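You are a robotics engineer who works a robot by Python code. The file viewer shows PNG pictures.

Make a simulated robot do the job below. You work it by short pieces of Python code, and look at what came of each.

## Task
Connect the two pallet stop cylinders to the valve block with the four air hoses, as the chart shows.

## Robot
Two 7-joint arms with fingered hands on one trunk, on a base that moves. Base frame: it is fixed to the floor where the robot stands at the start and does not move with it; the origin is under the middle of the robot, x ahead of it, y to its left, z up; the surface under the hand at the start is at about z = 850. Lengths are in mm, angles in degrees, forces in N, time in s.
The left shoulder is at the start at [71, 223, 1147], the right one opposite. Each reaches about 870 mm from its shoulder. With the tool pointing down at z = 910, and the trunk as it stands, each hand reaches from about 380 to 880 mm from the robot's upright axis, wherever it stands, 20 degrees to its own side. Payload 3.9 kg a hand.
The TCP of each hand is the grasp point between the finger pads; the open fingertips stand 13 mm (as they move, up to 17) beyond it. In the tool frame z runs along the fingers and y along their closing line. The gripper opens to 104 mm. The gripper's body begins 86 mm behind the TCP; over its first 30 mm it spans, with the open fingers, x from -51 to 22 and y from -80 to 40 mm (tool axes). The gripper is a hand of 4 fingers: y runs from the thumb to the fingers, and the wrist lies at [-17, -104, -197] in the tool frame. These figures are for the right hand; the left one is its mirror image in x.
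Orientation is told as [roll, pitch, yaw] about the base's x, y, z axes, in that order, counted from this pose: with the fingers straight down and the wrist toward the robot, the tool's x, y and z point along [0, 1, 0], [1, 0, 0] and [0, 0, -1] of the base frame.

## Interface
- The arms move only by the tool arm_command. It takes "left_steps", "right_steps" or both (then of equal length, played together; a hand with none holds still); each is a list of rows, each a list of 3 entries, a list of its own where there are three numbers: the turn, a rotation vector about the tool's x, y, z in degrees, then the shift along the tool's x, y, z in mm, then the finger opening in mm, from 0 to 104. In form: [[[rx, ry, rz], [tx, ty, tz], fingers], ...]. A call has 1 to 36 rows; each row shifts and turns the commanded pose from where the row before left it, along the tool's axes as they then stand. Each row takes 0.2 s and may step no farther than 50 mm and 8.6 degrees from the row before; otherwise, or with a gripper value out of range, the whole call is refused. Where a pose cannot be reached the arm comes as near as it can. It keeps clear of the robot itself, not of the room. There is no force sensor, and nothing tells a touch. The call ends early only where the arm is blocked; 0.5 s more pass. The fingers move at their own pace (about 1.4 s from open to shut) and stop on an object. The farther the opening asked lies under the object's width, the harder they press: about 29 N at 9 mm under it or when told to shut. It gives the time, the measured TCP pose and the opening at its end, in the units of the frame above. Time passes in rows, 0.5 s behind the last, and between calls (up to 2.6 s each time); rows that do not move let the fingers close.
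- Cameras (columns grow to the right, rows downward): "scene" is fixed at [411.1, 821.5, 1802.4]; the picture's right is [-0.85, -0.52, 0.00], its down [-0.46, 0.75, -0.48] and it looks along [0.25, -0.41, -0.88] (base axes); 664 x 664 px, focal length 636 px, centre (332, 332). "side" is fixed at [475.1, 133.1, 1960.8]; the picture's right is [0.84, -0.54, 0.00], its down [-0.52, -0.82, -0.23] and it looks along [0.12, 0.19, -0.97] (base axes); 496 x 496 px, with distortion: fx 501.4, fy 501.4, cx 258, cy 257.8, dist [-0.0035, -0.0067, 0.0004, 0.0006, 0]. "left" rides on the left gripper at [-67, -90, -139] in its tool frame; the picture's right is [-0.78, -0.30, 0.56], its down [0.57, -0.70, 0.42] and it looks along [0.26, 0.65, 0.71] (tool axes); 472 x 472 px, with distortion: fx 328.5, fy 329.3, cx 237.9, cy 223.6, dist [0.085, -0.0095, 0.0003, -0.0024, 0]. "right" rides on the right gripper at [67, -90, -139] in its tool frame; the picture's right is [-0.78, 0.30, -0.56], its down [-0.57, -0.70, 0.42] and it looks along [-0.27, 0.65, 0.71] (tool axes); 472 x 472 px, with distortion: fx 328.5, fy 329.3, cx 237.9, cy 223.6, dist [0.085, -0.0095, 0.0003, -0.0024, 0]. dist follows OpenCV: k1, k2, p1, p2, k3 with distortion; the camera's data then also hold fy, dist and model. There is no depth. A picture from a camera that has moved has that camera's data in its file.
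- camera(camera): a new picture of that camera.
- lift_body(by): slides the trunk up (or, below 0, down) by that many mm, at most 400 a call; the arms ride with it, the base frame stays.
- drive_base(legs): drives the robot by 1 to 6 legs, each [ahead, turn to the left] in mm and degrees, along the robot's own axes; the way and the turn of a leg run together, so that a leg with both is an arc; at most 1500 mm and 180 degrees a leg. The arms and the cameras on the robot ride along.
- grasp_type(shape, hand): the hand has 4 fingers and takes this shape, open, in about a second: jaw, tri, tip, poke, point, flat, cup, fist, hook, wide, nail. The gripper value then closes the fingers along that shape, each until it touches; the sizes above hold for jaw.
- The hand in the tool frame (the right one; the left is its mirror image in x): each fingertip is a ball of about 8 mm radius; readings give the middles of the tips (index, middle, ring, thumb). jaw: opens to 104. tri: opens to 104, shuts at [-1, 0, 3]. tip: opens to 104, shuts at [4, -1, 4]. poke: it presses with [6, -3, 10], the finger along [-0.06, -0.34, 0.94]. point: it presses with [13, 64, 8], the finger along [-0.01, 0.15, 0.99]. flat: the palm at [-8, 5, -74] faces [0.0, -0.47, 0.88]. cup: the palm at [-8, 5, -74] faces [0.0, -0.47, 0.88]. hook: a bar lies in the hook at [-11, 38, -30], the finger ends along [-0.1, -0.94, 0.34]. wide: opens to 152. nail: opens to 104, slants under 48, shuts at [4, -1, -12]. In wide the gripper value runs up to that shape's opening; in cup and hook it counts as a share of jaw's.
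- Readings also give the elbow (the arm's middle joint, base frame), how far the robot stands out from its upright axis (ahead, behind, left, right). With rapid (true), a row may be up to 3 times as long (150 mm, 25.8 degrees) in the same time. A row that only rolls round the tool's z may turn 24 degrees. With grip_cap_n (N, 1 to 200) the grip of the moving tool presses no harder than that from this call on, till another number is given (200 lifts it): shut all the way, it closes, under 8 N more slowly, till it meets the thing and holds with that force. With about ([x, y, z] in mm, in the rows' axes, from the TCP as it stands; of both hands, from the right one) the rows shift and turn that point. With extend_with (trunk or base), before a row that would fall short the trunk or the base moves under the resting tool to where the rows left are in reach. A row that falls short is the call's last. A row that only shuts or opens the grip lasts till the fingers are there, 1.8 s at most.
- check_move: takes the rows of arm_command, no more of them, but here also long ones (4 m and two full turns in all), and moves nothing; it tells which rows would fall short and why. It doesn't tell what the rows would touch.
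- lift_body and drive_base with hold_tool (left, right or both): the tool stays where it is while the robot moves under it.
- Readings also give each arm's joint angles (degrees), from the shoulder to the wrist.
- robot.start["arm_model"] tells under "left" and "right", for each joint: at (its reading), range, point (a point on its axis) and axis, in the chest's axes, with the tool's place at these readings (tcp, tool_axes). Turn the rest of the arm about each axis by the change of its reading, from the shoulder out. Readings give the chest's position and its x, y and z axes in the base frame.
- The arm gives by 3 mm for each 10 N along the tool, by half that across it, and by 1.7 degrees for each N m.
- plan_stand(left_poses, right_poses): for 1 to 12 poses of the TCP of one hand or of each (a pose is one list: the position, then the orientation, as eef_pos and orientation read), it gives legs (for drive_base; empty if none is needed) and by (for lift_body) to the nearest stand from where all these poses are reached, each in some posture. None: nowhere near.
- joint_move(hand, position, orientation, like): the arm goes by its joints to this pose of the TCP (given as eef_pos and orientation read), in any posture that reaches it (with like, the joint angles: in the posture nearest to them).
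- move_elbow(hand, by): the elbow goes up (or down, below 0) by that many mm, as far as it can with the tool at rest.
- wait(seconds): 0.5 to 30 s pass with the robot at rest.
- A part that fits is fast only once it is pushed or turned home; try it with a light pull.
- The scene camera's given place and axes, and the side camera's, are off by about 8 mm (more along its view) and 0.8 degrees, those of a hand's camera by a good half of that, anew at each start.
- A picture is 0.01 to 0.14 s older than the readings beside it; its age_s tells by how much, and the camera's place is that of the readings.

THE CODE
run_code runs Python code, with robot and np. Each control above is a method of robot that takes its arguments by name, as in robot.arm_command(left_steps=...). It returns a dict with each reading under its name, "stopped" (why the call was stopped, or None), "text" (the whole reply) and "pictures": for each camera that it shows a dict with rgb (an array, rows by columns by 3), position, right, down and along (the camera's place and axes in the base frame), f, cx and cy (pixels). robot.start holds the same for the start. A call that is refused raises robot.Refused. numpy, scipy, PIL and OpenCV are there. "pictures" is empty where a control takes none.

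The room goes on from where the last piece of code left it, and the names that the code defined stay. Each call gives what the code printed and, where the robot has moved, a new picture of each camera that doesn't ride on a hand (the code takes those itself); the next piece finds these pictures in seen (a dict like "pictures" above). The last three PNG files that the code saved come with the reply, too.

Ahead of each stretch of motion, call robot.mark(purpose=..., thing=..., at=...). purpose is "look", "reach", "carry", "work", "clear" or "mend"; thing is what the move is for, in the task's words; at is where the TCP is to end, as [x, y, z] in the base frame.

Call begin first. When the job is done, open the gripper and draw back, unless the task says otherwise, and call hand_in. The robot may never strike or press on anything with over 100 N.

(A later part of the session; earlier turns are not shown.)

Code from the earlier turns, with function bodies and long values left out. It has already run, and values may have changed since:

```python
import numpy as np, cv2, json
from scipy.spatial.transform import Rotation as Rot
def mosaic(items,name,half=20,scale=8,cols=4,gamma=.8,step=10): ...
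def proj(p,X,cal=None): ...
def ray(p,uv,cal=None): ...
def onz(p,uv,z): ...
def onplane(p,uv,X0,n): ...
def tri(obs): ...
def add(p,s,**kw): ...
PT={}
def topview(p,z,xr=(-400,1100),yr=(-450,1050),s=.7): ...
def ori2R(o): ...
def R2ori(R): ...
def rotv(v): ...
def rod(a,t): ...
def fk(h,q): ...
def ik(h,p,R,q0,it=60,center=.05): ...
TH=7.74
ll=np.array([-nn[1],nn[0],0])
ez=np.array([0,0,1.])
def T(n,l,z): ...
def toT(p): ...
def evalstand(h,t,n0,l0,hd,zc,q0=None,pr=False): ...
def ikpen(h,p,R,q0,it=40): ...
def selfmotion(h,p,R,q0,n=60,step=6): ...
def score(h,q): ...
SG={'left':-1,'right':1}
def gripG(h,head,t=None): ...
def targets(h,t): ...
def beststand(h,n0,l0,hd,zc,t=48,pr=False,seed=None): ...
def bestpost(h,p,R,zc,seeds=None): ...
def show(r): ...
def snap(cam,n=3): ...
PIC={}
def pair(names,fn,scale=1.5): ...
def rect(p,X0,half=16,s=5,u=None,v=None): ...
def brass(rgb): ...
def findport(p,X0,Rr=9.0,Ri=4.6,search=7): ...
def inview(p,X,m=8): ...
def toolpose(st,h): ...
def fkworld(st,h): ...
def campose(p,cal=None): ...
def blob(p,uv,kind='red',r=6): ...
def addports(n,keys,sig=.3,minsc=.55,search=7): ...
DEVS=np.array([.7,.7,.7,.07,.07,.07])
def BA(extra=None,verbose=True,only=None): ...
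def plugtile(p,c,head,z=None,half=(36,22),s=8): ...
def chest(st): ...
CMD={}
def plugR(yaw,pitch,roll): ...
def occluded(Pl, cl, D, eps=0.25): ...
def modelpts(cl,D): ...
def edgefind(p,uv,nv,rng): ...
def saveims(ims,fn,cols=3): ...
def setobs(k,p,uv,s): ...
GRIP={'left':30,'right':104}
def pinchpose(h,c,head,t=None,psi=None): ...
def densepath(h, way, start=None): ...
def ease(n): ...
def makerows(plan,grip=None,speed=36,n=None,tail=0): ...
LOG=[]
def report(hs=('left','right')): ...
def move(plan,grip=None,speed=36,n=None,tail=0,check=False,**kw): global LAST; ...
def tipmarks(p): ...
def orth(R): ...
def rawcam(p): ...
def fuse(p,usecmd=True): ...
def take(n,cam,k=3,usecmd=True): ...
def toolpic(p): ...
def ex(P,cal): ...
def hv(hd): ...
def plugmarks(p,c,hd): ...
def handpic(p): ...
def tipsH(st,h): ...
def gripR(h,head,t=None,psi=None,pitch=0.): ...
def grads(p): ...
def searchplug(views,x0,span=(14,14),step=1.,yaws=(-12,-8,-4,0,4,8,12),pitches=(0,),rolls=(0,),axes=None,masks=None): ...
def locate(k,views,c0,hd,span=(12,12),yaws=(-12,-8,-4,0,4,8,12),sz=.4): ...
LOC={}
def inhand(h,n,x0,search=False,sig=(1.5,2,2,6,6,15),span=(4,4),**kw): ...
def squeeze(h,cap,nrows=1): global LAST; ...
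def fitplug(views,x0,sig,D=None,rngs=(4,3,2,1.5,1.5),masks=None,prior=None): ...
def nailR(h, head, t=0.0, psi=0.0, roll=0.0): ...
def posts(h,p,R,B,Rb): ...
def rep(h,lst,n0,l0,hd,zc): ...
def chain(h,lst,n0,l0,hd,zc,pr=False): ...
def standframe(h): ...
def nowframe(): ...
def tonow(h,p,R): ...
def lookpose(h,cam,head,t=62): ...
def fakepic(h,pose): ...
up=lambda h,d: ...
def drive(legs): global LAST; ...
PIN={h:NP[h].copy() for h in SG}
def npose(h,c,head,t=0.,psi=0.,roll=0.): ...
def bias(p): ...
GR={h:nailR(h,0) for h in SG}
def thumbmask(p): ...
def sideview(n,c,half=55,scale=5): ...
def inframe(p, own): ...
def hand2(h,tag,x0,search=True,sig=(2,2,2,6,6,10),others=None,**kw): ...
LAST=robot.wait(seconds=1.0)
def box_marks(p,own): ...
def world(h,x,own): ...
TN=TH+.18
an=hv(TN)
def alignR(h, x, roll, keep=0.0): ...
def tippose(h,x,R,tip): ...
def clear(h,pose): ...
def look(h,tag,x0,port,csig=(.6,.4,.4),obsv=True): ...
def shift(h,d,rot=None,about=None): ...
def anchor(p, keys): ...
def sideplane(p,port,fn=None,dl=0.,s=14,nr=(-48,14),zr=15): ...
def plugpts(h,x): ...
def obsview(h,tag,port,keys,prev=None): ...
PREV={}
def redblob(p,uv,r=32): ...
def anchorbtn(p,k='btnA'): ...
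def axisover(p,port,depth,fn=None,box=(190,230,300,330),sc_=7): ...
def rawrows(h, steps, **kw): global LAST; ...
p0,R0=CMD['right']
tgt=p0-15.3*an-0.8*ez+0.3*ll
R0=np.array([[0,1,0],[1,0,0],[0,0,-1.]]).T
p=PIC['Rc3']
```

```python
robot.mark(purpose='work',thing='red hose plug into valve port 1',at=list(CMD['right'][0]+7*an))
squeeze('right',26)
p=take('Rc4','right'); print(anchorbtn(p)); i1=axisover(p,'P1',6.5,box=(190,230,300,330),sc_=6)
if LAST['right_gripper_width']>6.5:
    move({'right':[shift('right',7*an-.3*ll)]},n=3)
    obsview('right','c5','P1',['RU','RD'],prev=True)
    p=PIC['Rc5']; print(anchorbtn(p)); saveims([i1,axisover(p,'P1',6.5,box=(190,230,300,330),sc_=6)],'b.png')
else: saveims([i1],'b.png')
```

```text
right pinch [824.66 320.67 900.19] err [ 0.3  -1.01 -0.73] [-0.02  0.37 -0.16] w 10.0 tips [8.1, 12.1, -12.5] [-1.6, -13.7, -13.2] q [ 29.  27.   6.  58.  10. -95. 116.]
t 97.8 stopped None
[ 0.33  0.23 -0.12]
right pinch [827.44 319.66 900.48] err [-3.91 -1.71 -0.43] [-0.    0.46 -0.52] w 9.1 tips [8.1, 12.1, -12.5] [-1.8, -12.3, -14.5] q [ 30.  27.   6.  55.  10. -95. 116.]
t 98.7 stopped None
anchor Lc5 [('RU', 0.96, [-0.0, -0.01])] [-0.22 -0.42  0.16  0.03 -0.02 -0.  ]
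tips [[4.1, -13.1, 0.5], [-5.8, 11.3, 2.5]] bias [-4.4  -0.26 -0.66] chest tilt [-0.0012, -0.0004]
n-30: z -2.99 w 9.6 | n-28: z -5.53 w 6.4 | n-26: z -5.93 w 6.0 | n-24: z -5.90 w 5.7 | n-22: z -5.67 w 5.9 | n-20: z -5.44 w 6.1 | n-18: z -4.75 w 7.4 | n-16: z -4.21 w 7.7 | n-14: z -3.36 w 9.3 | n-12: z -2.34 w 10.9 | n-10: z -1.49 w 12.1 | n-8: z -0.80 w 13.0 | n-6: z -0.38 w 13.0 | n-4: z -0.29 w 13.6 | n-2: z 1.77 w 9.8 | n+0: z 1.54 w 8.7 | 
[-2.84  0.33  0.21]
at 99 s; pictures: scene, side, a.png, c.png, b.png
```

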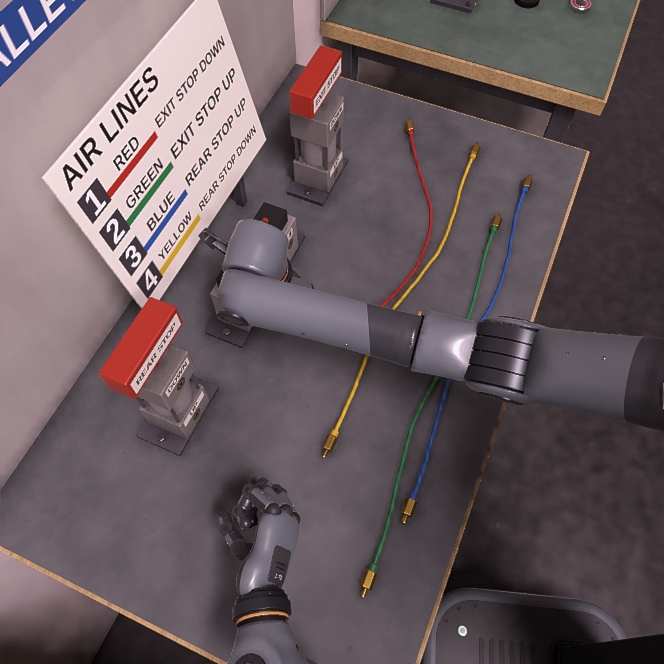

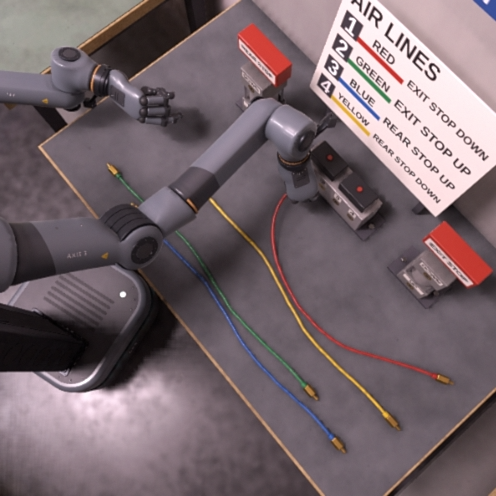

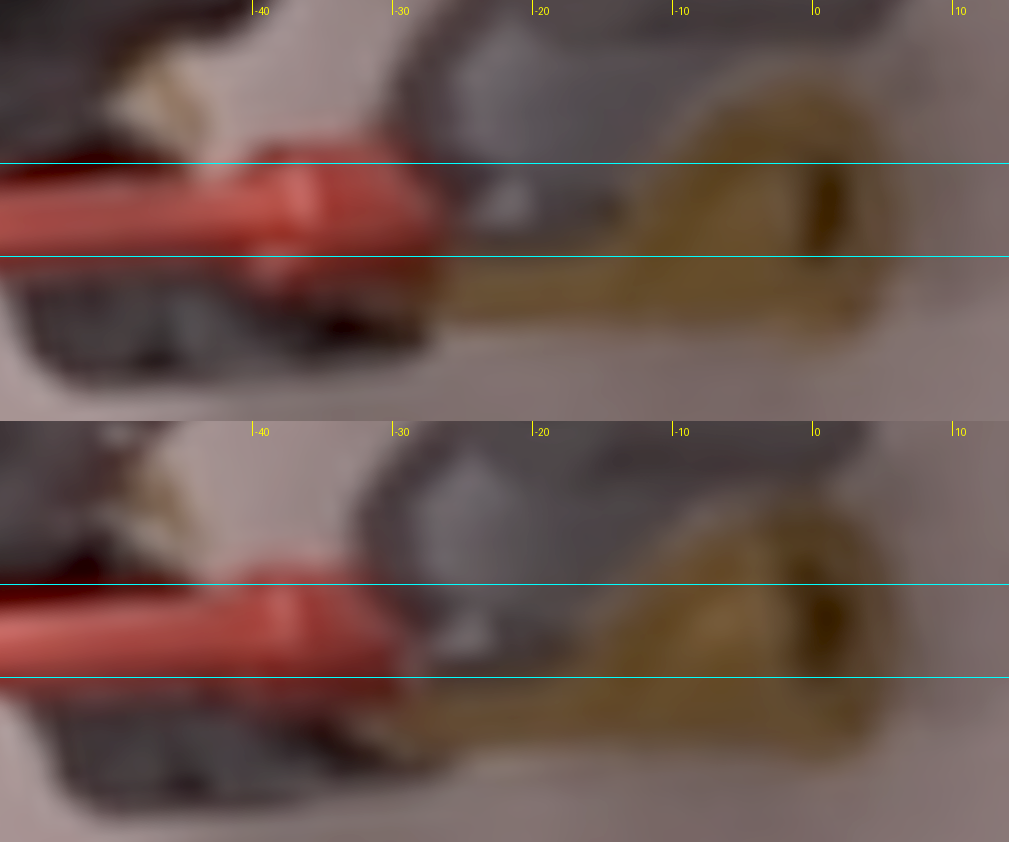

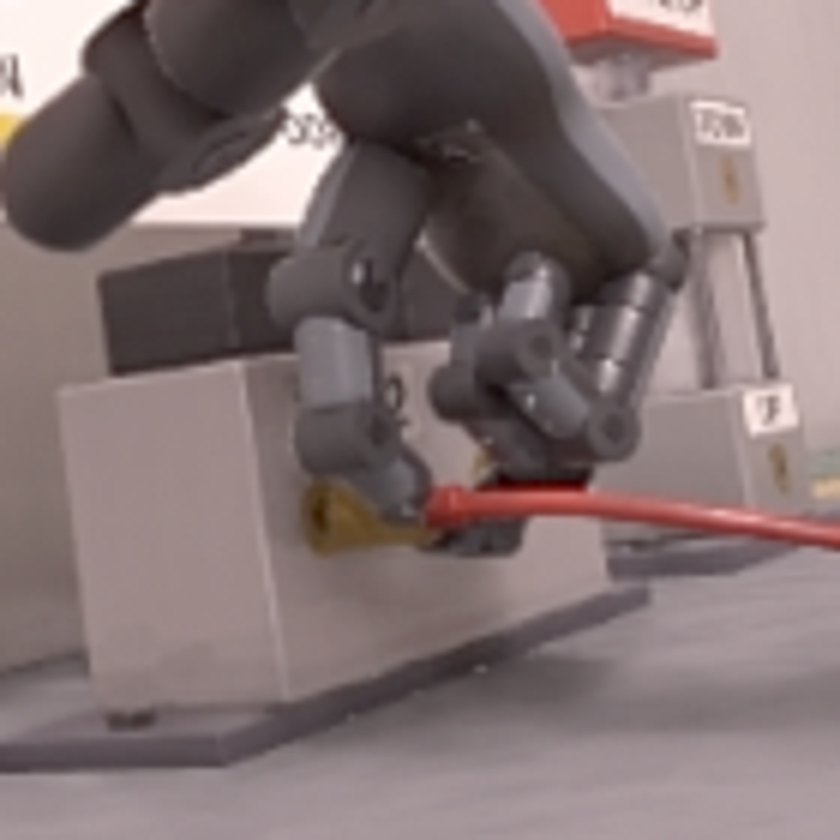

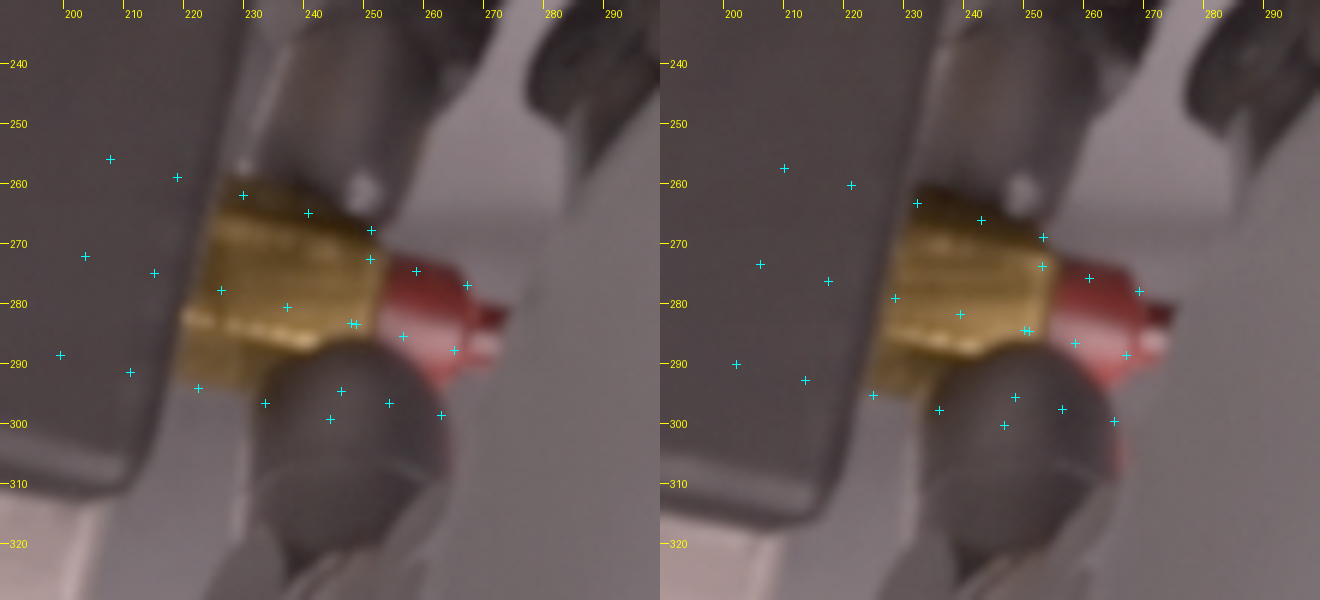

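```python
print(DEVS)
def truepinch(p):
    h=p['cam']; xt,R=p['tool']; return xt+R@PIN[h]+p['Rn']@p['dev'][:3]
for t in ('Rc0','Rc1','Rc2','Rc3','Rc4','Rc5'):
    p=PIC[t]; x,R=p['cmd']['right']; c=x+R@PIN['right']; xr,Rr=toolpose(p['state'],'right')
    print(t,'true',toT(truepinch(p)),'true-cmd',toT(truepinch(p)-c),'rot',np.degrees(Rot.from_matrix(Rr@R.T).as_rotvec()),'tips mid',tipsH(p['state'],'right').mean(0).round(1))
```

```text
[0.7  0.7  0.7  0.07 0.07 0.07]
Rc0 true [828.49 323.53 898.92] true-cmd [-1.11  1.13 -0.72] rot [-0.32  0.43 -0.17] tips mid [0.3 0.8 1. ]
Rc1 true [831.48 322.27 901.97] true-cmd [-2.63  0.86 -0.28] rot [-0.02  0.37 -0.26] tips mid [0.3 0.8 1. ]
Rc2 true [834.84 321.78 902.45] true-cmd [-4.76  0.35  0.7 ] rot [-0.22  0.41 -0.26] tips mid [-0.2  0.8  1. ]
Rc3 true [824.1  322.16 901.07] true-cmd [-0.21  0.48  0.13] rot [-0.15  0.21 -0.24] tips mid [0.3 0.  0.2]
Rc4 true [824.8  321.86 900.66] true-cmd [ 0.49  0.18 -0.28] rot [-0.02  0.37 -0.16] tips mid [-0.8 -0.2  0.8]
Rc5 true [826.31 321.58 900.8 ] true-cmd [-4.99  0.17 -0.14] rot [-0.    0.46 -0.52] tips mid [-0.8 -0.9  1.5]
at 99 s; pictures: none, as the robot has not moved
```

```python
def state(h,tag,port,depth=6.5,keys=('RU','RD'),btn='btnA',box=(190,230,300,330)):
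    obsview(h,tag,port,list(keys),prev=True)
    p=PIC[h[0].upper()+tag]; anchorbtn(p,btn); x,R=p['cmd'][h]; print('true',toT(truepinch(p)),'true-cmd',toT(truepinch(p)-x-R@PIN[h]))
    im=axisover(p,port,depth,box=box,sc_=6); saveims([PREV.get('own',im),im],'b.png'); PREV['own']=im
PREV['own']=axisover(PIC['Rc5'],'P1',6.5,box=(190,230,300,330),sc_=6)
move({'right':[shift('right',3.2*an+1.1*ll)]},n=3)
state('right','c6','P1')
```

```text
right pinch [828.2 320.1 899.7] err [-6.35 -2.42 -1.23] [-0.22  0.41 -0.56] w 8.7 tips [8.1, 12.1, -12.5] [-3.0, -11.8, -15.8] q [ 31.  27.   6.  54.  10. -94. 116.]
t 99.6 stopped None
anchor Lc6 [('RU', 0.96, [-0.01, -0.01])] [-0.45 -0.56  0.26  0.04 -0.03 -0.  ]
tips [[4.1, -13.1, 0.5], [-7.0, 10.8, 3.8]] bias [-6.62 -1.7  -0.95] chest tilt [-0.0018, -0.0006]
n-30: z -3.05 w 8.1 | n-28: z -4.70 w 8.1 | n-26: z -6.04 w 5.8 | n-24: z -6.10 w 5.7 | n-22: z -5.94 w 5.4 | n-20: z -5.59 w 6.0 | n-18: z -5.16 w 6.6 | n-16: z -4.73 w 7.4 | n-14: z -3.74 w 8.8 | n-12: z -2.61 w 10.3 | n-10: z -1.71 w 11.7 | n-8: z -0.98 w 12.8 | n-6: z -0.78 w 13.4 | n-4: z -0.51 w 14.0 | n-2: z -0.09 w 12.4 | n+0: z -0.05 w 9.4 | 
true [828.18 321.45 900.99] true-cmd [-6.33 -1.07  0.04]
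at 100 s; pictures: scene, side, a.png, c.png, b.png
```

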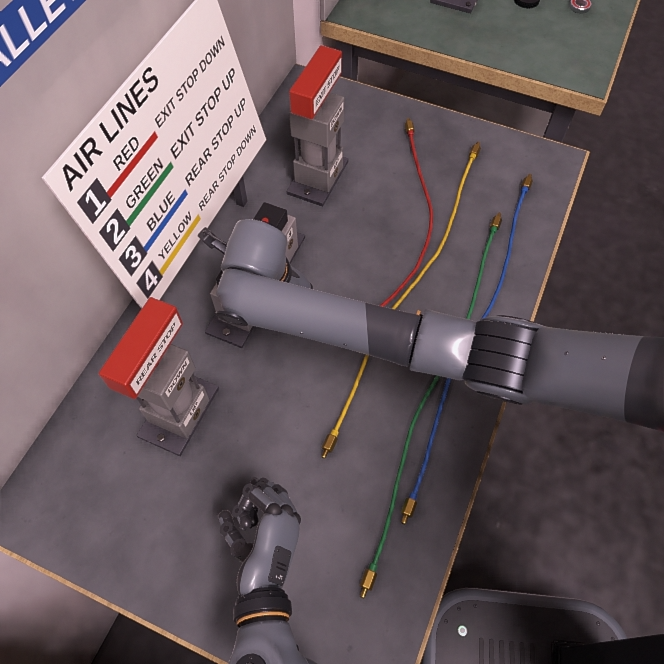

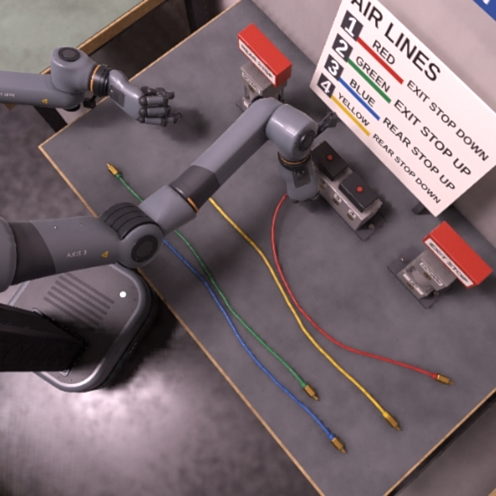

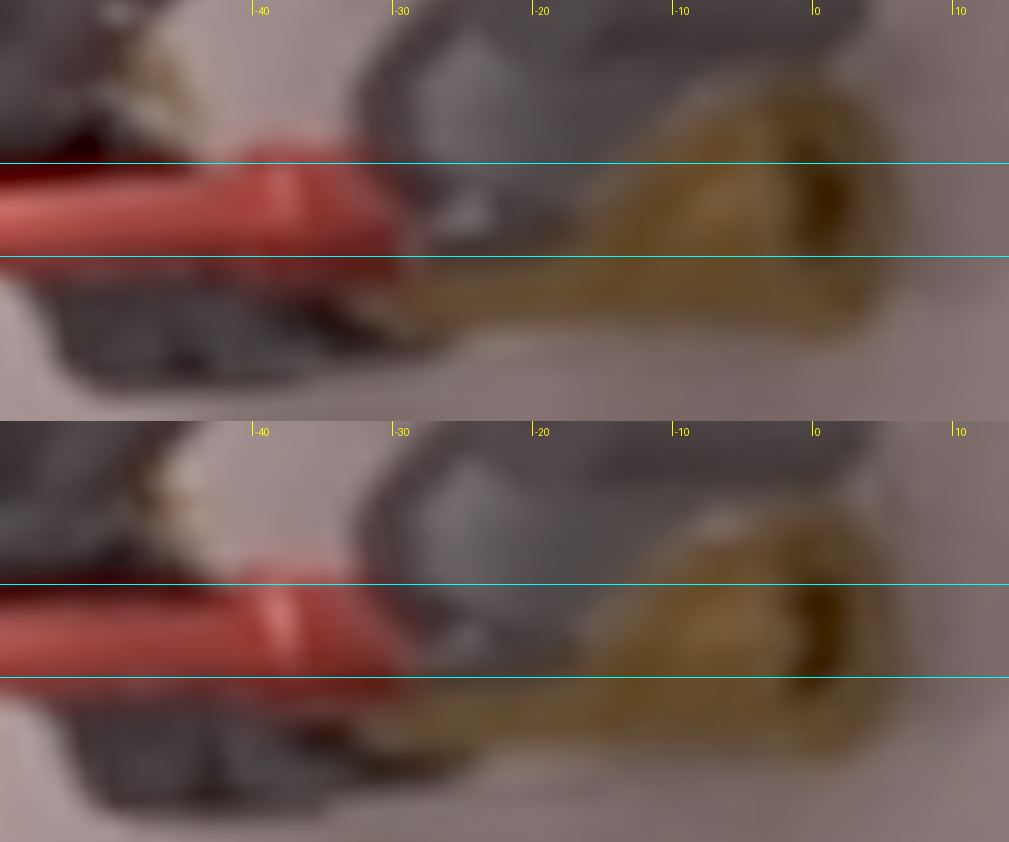

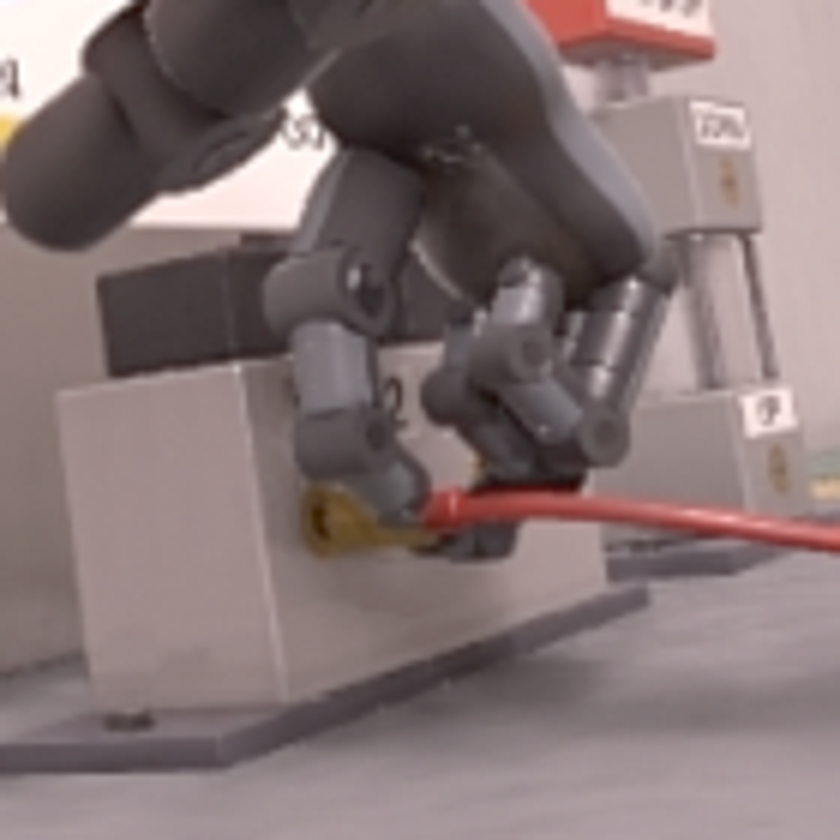

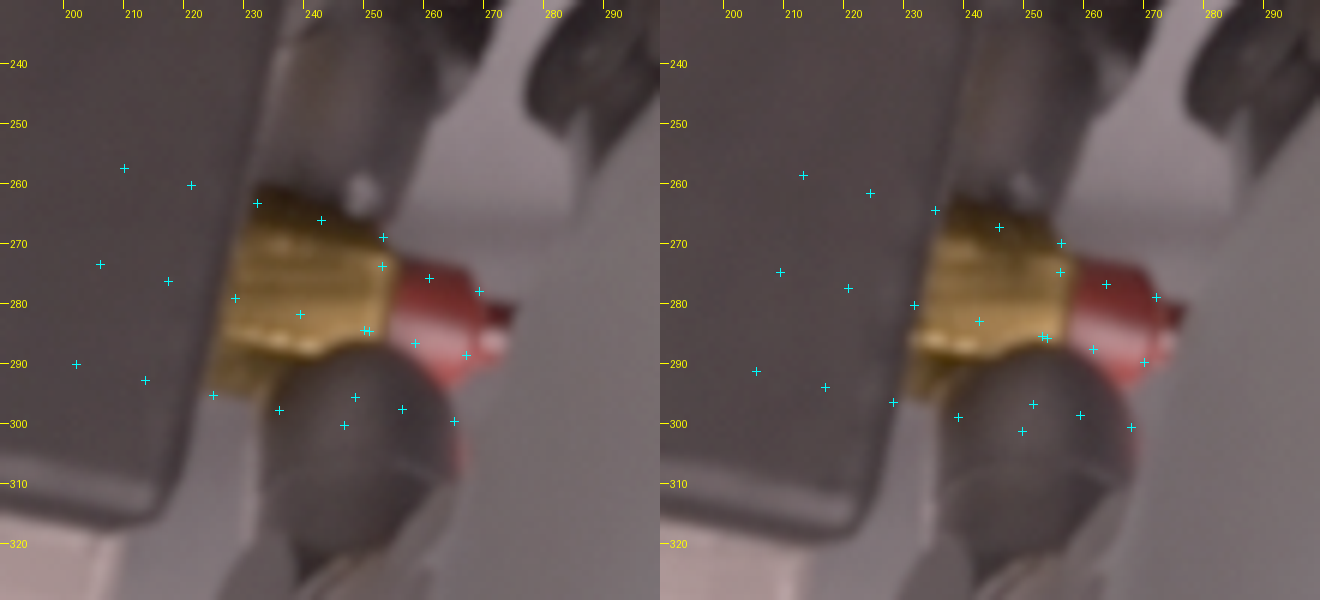

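```python
robot.mark(purpose='work',thing='light pull on the red hose plug in valve port 1',at=list(CMD['right'][0]-12*an))
move({'right':[shift('right',-12*an)]},n=4)
state('right','c7','P1')
```

```text
right pinch [827.   322.46 900.2 ] err [ 4.46 -0.   -0.73] [ 0.04  0.17 -0.04] w 9.4 tips [8.1, 12.1, -12.5] [0.7, -13.2, -13.7] q [ 28.  27.   6.  58.  10. -95. 116.]
t 100.9 stopped None
anchor Lc7 [('RU', 0.96, [0.0, 0.0])] [ 0.12  0.16 -0.07 -0.01  0.01  0.  ]
tips [[4.1, -13.1, 0.5], [-3.3, 12.2, 1.7]] bias [ 3.25  1.19 -0.73] chest tilt [0.0012, 0.0]
n-30: z -1.75 w 10.7 | n-28: z -3.31 w 11.2 | n-26: z -5.24 w 7.3 | n-24: z -5.43 w 5.9 | n-22: z -5.44 w 5.5 | n-20: z -5.23 w 5.9 | n-18: z -4.97 w 6.5 | n-16: z -4.42 w 7.6 | n-14: z -3.73 w 8.5 | n-12: z -2.71 w 10.3 | n-10: z -1.97 w 11.2 | n-8: z -1.12 w 12.4 | n-6: z -0.37 w 13.4 | n-4: z -0.19 w 13.6 | n-2: z -0.62 w 11.7 | n+0: z 0.96 w 10.9 | 
true [825.22 322.75 900.6 ] true-cmd [ 2.72  0.27 -0.35]
at 101 s; pictures: scene, side, a.png, c.png, b.png
```

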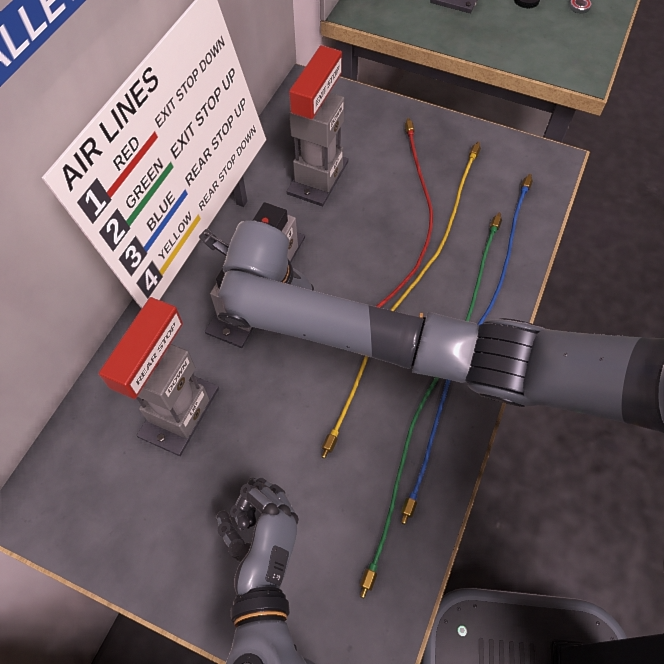

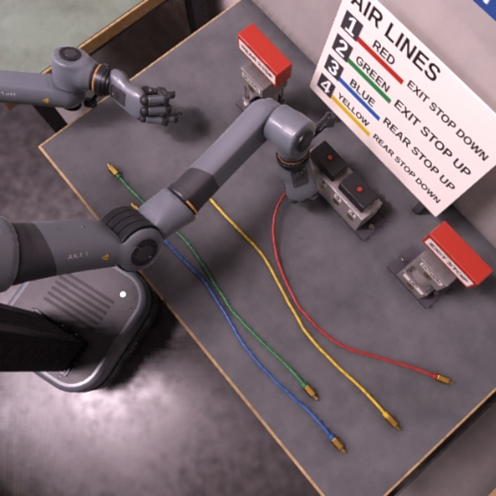

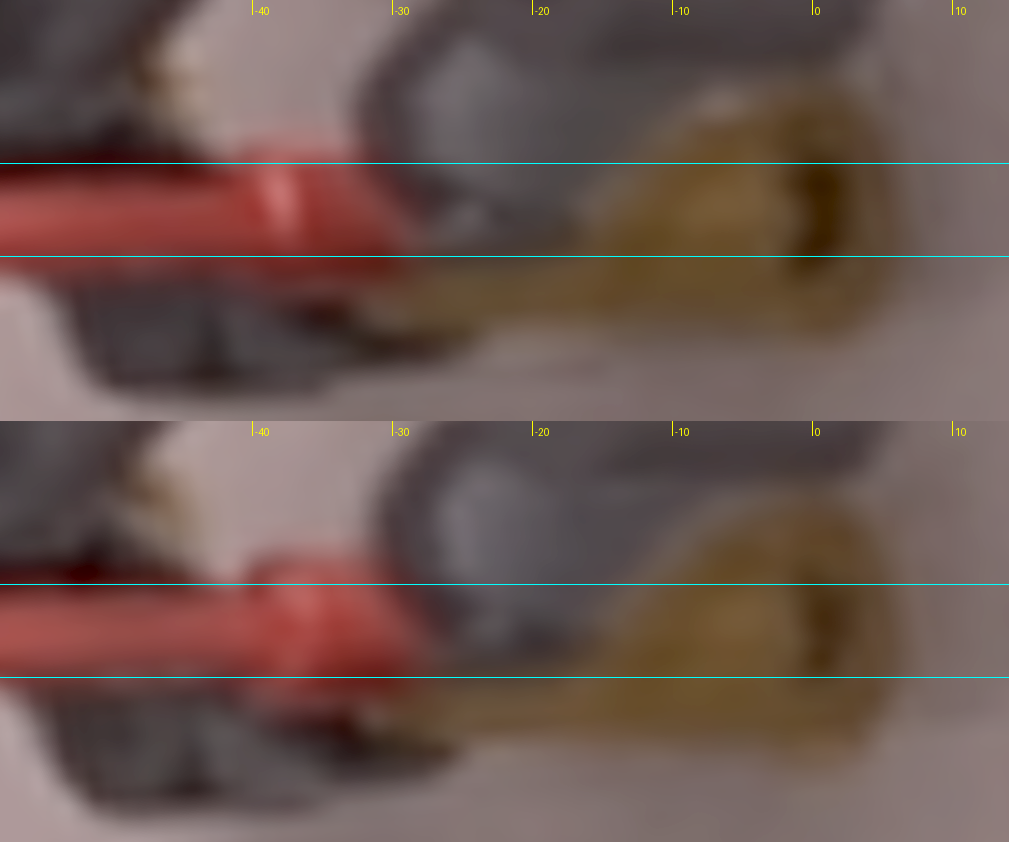

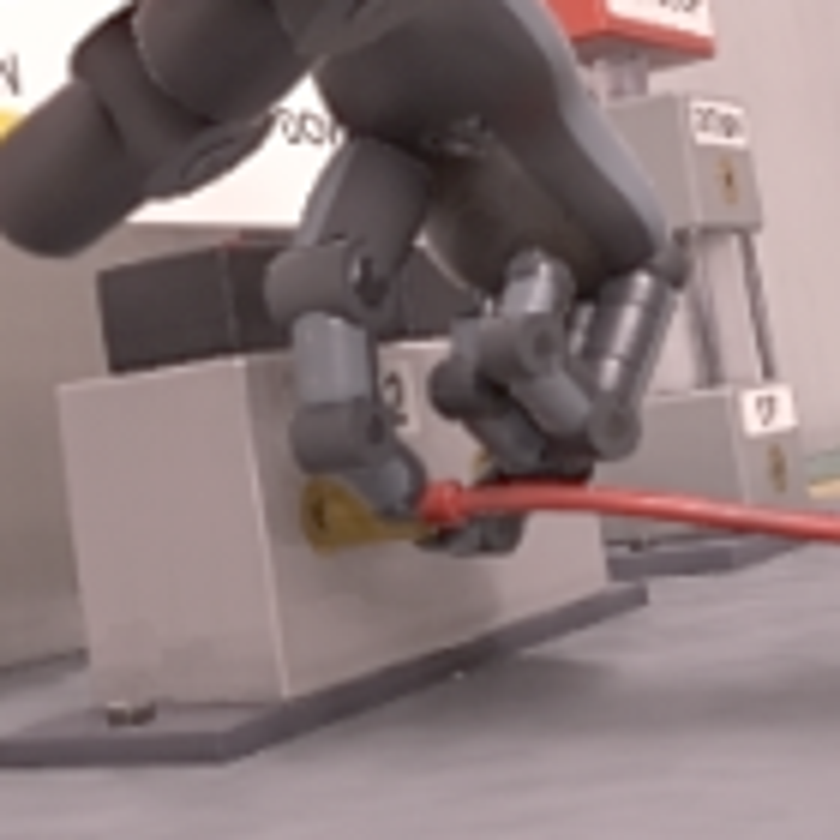

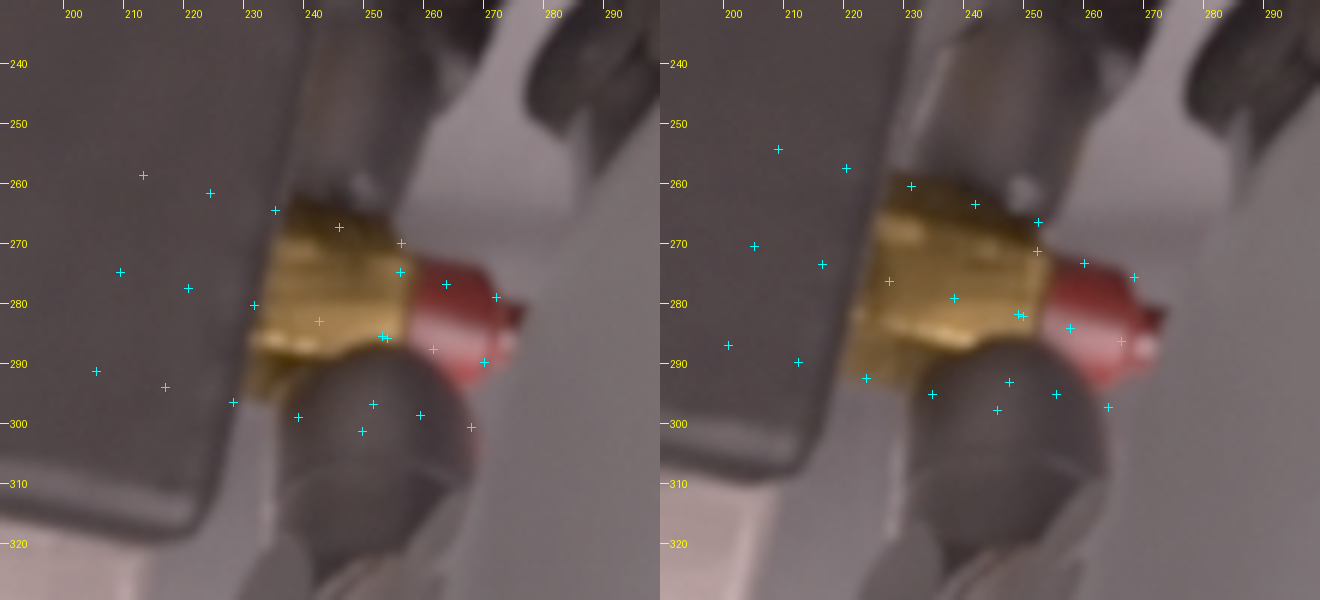

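```python
robot.mark(purpose='work',thing='press the red hose plug home in valve port 1',at=list(CMD['right'][0]+17*an))
move({'right':[shift('right',17*an+1.3*ll+.3*ez)]},n=5,tail=1,grip_cap_n=30)
state('right','c8','P1')
```

```text
right pinch [831.5  320.65 901.3 ] err [-8.04 -3.18  0.07] [-0.2   0.5  -0.83] w 8.5 tips [8.1, 12.1, -12.5] [-4.1, -11.0, -14.8] q [ 32.  27.   5.  52.  10. -94. 116.]
t 102.4 stopped None
anchor Lc8 [('RU', 0.96, [-0.02, -0.02])] [-0.8  -1.05  0.48  0.07 -0.06 -0.01]
tips [[4.1, -13.1, 0.5], [-8.1, 10.0, 2.8]] bias [-8.3  -1.8  -0.06] chest tilt [-0.0024, -0.0009]
n-30: z -2.92 w 8.9 | n-28: z -5.47 w 6.7 | n-26: z -5.96 w 6.0 | n-24: z -6.08 w 5.7 | n-22: z -5.98 w 5.9 | n-20: z -5.71 w 6.1 | n-18: z -5.18 w 6.8 | n-16: z -4.56 w 7.7 | n-14: z -3.43 w 9.3 | n-12: z -2.57 w 10.3 | n-10: z -1.79 w 11.7 | n-8: z -1.09 w 12.8 | n-6: z -0.68 w 13.0 | n-4: z -0.42 w 14.1 | n-2: z -0.81 w 12.9 | n+0: z 1.06 w 6.7 | 
true [831.56 322.15 902.23] true-cmd [-7.94 -1.68  0.99]
at 102 s; pictures: scene, side, a.png, c.png, b.png
```

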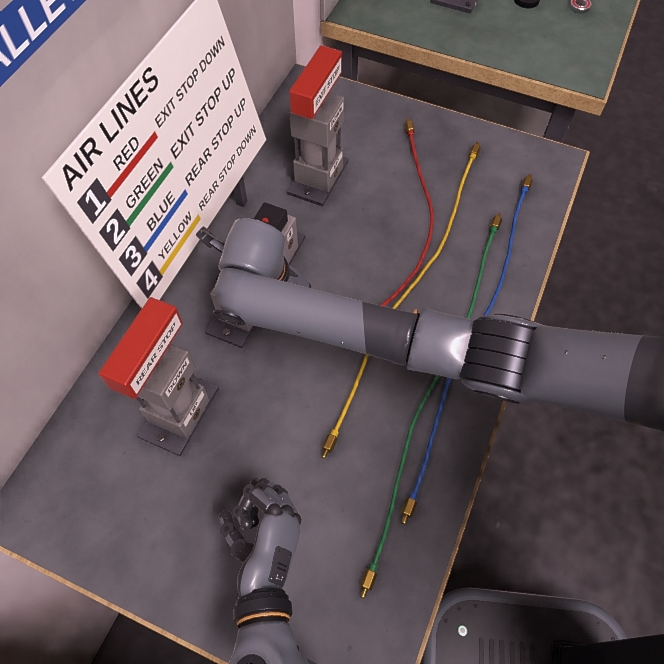

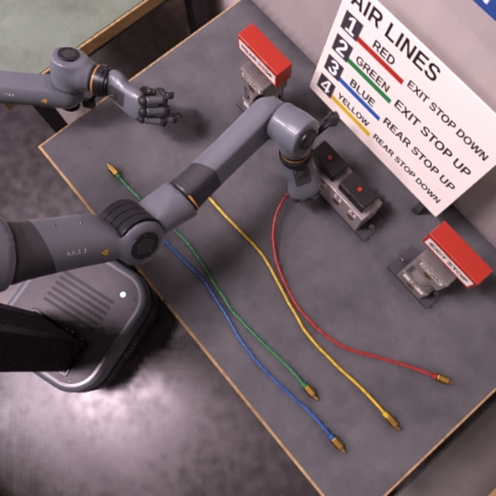

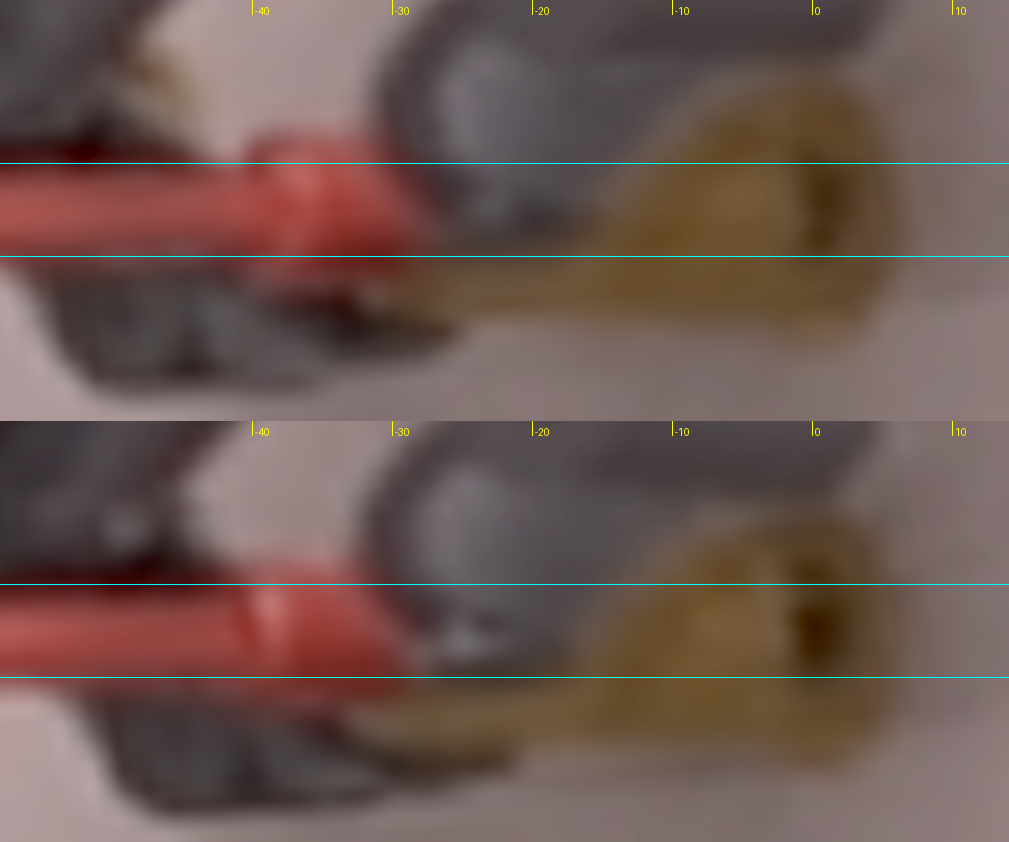

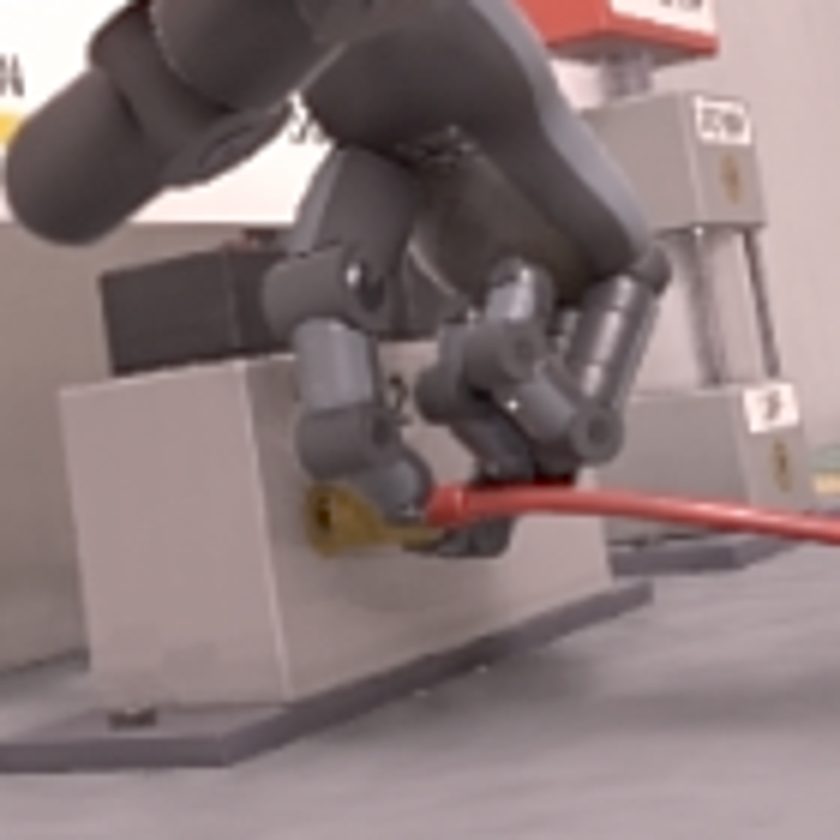

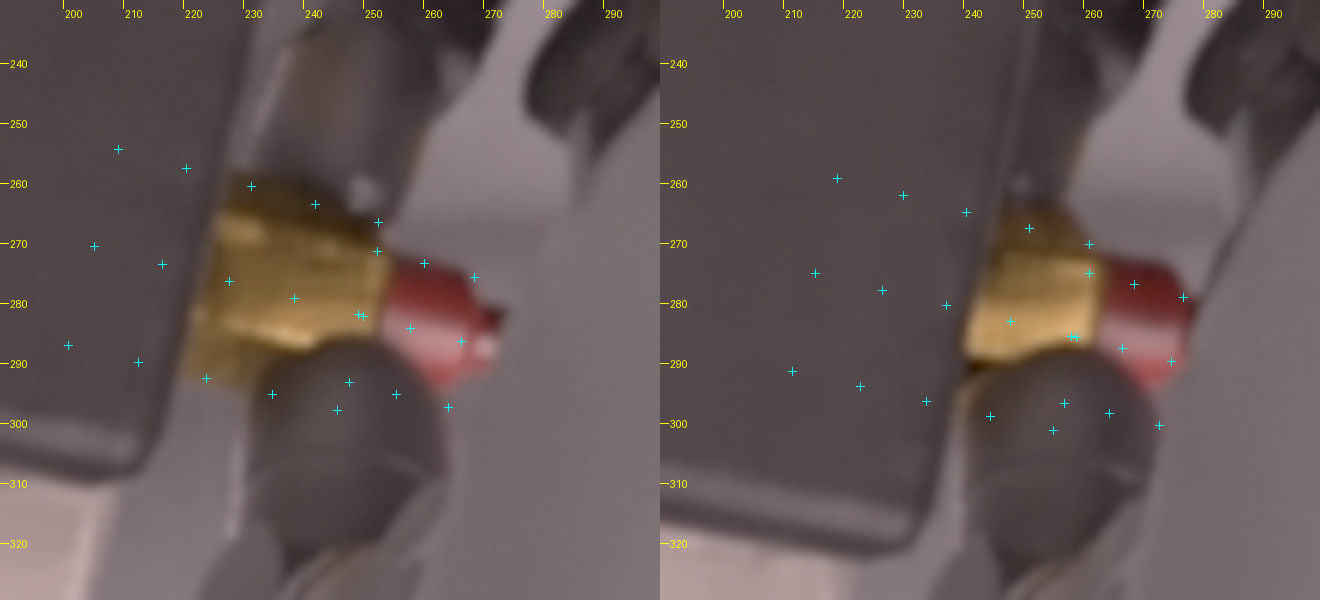

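```python
print([j['range'] for j in robot.start['arm_model']['right']['joints']] if 'joints' in robot.start['arm_model']['right'] else robot.start['arm_model']['right'])
print({k:(toT(v[:3]),v[3]-TH) for k,v in LOC.items()})
```

```text
{'at': [104.25, 43.48, -60.69, 87.99, -104.73, 95.08, -115.1], 'range': [[-66.0, 170.0], [-23.0, 147.0], [-147.0, 147.0], [2.0, 144.0], [-164.0, 164.0], [-115.0, 115.0], [-172.0, 172.0]], 'point': [[69.8, -153.7, 0.1], [89.7, -215.7, 24.5], [165.1, -246.7, 54.2], [348.5, -291.9, 132.7], [405.1, -205.2, 178.0], [426.4, 30.0, 219.8], [459.5, 30.0, 175.9]], 'axis': [[0.0, -0.9554, 0.2954], [0.2463, -0.2863, -0.9259], [0.8689, -0.358, 0.3418], [-0.425, -0.1855, 0.886], [0.284, 0.902, 0.3251], [-0.7232, 0.4242, -0.5451], [0.602, 0.0001, -0.7985]], 'slides': [False, False, False, False, False, False, False], 'tcp': [530.9, 46.8, 23.3], 'tool_axes': [[-0.0001, 1.0, 0.0001], [1.0, 0.0001, 0.0002], [0.0002, 0.0001, -1.0]]}
{'redL': (array([738.9 , 578.48, 857.64]), np.float64(76.16271005051348)), 'yelR': (array([ 634.15, -192.46,  857.85]), np.float64(-89.12658545291355))}
at 102 s; pictures: none, as the robot has not moved
```

```python
import time
def bestq(h,pose,stand,zc,seeds=None,pr=True,name=''):
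    n0,l0,hd=stand; B=T(n0,l0,zc); Rb=rotv([0,0,TH+hd]); p,R=pose; al=[]
    for s in (seeds or ([30,27,5,55,10,-94,116],[10,50,-45,100,5,-65,60],[60,55,-95,62,70,-80,137],[20,10,20,70,-20,-80,160])):
        q,e,mg,P=ik(h,Rb.T@(p-B),Rb.T@R,np.array(s,float),40)
        if e<1 and not any(np.abs(q-a[0]).max()<15 for a in al): al+=selfmotion(h,Rb.T@(p-B),Rb.T@R,q,12,12)
    al=[a for a in al if a[1][3][2]+zc>1030 and a[0][5]<0]
    if not al:
        if pr: print(name,'none')
        return -99,None
    b=max(al,key=lambda a:score(h,a[0]))
    if pr: print(name,b[0].round(0),round(score(h,b[0])),'elbow',toT(Rb@b[1][3]+B).round(0))
    return score(h,b[0]),b[0]
def portpose(h,k,roll,t=4,psi=12,back=27.5):
    R=nailR(h,TN,t,0,roll); R=rotv([0,0,TN])@rotv([SG[h]*roll,0,0])@plugR(SG[h]*psi,-t,0).T@GR[h]
    return PT[k]-back*an+1.8*ez-R@PIN[h],R
ENDS={'yelL':(648,474,88),'grnL':(524,631,95),'bluL':(508,516,95),'grnR':(560,-190,-85),'bluR':(518,-151,-95),'yelR':(634,-192,-89),'redR':(765,-215,-70)}
def pickpose(h,k): n_,l_,hd=ENDS[k]; return npose(h,T(n_,l_,858.5),TH+hd)
t0=time.time()
for st in ((120,630,20),(120,450,10),(120,300,0)):
    print(st)
    for k in ENDS: bestq('right',pickpose('right',k),st,1327,name=k)
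    for k,r in (('P2',22),('P3',22),('P4',22),('RU',0),('RD',0),('EU',0),('ED',0)): bestq('right',portpose('right',k,r),st,1327,name=k)
print(time.time()-t0)
```

```text
(120, 630, 20)
yelL [-19.  26. -15. 111.  -7. -58.  47.] 33 elbow [ 231.  308. 1071.]
grnL [-20.  23. -43. 116. -29. -67.  65.] 28 elbow [ 213.  328. 1064.]
bluL [-42.  16. -23. 125. -24. -50.  41.] 19 elbow [ 102.  335. 1104.]
grnR none
bluR none
yelR none
redR none
P2 [ 43.  68. -67.  63.  78. -72. 129.] 43 elbow [ 494.  274. 1260.]
P3 [ 50.  70. -82.  57.  89. -65. 122.] 47 elbow [ 503.  278. 1279.]
P4 [ 50.  68. -84.  46.  94. -64. 113.] 36 elbow [ 507.  286. 1271.]
RU [ 55.  31. -70.  47.  53. -96. 153.] 19 elbow [ 532.  454. 1196.]
RD [  97.   38. -134.   70.  111.  -77.  160.] 12 elbow [ 566.  480. 1389.]
EU none
ED none
(120, 450, 10)
yelL [ 46.  40. -90.  99.  11. -69. 107.] 45 elbow [ 464.  145. 1176.]
grnL [  54.   15. -100.   93.   14.  -82.  116.] 25 elbow [ 471.  275. 1156.]
bluL [  8.  25. -69. 107. -20. -79.  81.] 35 elbow [ 299.  158. 1058.]
grnR none
bluR [ 43.  31.  99.  28. -76. -95. 138.] 18 elbow [ 447.  128. 1165.]
yelR none
redR none
P2 [ 55.  36. -64.  54.  62. -85. 141.] 30 elbow [ 499.  182. 1212.]
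P3 [ 56.  42. -70.  56.  69. -81. 139.] 33 elbow [ 497.  155. 1228.]
P4 [ 59.  48. -79.  56.  77. -76. 136.] 36 elbow [ 497.  136. 1248.]
RU none
RD none
EU none
ED [ 63.  62. -87.  57.  67. -81. 129.] 34 elbow [ 481.   83. 1297.]
(120, 300, 0)
yelL [ 62.  -0. -99.  63.  26. -66. 106.] 10 elbow [ 442.  152. 1180.]
grnL none
bluL [  54.   -3. -102.   79.   16.  -79.  110.] 7 elbow [ 416.  153. 1148.]
grnR [  67.    7.  127.   43. -115.  -83.  140.] 17 elbow [ 467.   70. 1206.]
bluR [  73.    0.  132.   59. -113.  -81.  142.] 10 elbow [ 473.  111. 1222.]
yelR none
redR none
P2 none
P3 none
P4 none
RU none
RD none
EU none
ED [  80.   33. -103.   48.   79.  -86.  139.] 29 elbow [ 491.   18. 1302.]
4.865755558013916
at 102 s; pictures: none, as the robot has not moved
```

```python
sc=take('sc_g','scene',4); sd=take('sd_g','side',4)
ims=locate('grnL',[sc,sd],T(524,631,858),TH+95)
ims+=locate('bluL',[sc,sd],T(508,516,858),TH+95)
saveims(ims,'a.png',2)
```

```text
grnL [522.63 628.13 857.9 ] [92.17 -0.06 -0.63] [0.13 0.14 0.33 0.52 0.3  0.87]
bluL [506.73 513.8  858.2 ] [89.56  0.05 -0.77] [0.14 0.19 0.36 0.58 0.3  0.9 ]
at 102 s; pictures: a.png
```

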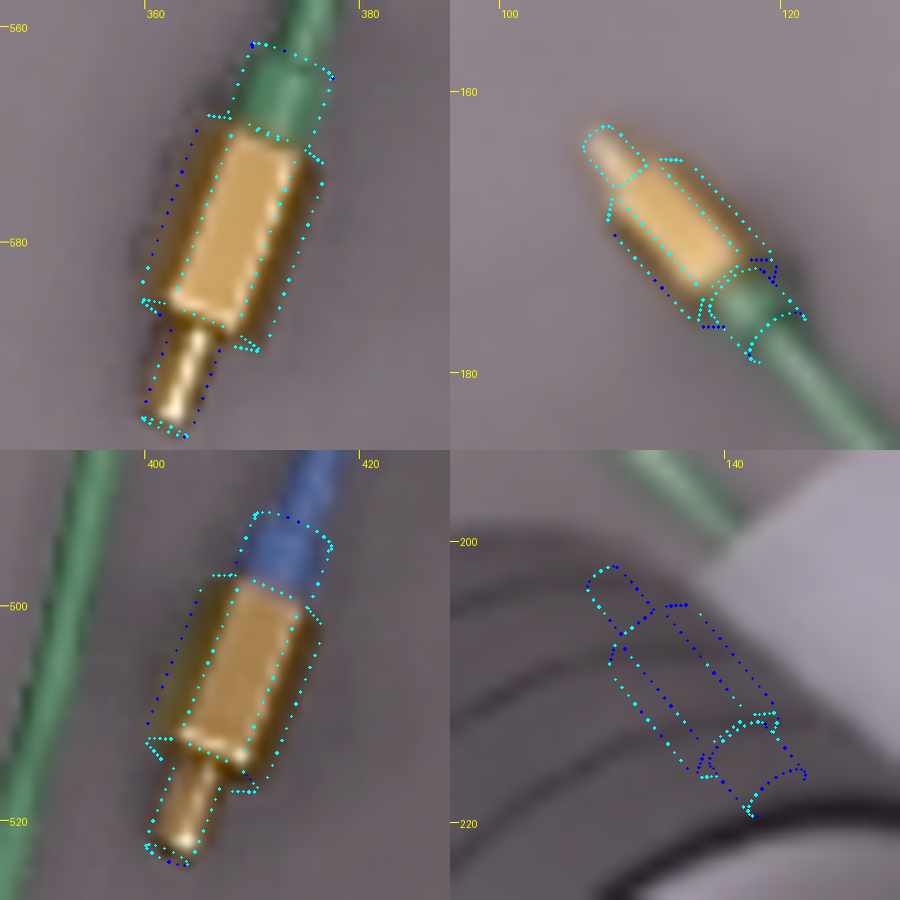

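```python
def pickR(h,k,t=5,psi=12,back=7.,dz=0.):
    x=LOC[k]; a=hv(x[3]); c=np.array([x[0],x[1],858.5+dz])-back*a
    return npose(h,c,x[3],t,psi)
def release(h,unload,op=24):
    p,R=CMD[h]; rawrows(h,[((p-.6*unload,R),0),((p-unload,R),0),((p-unload,R),op)])
pre=pickR('right','grnL',dz=32)
pc,Rc_=CMD['right']; pc=pc-9.5*an-1.2*ll
wp=[(pc-8*an-Rc_[:,2]*30,Rc_),npose('right',T(745,365,975),TH+5,8,12,12),npose('right',T(585,510,960),TH+60,5,12,0),pickR('right','grnL',dz=55),pre]
sv=CMD['right']; CMD['right']=(pc,Rc_); move({'right':wp},grip={'right':28},speed=42,check=True); CMD['right']=sv
```

```text
22 rows every row is in reach
right fingertips at the last pose, as now bent (base frame): [[456.0, 692.0, 891.0], [443.0, 670.0, 934.0], [440.0, 650.0, 940.0], [434.0, 680.0, 893.0]]
at 102 s; pictures: scene, side
```

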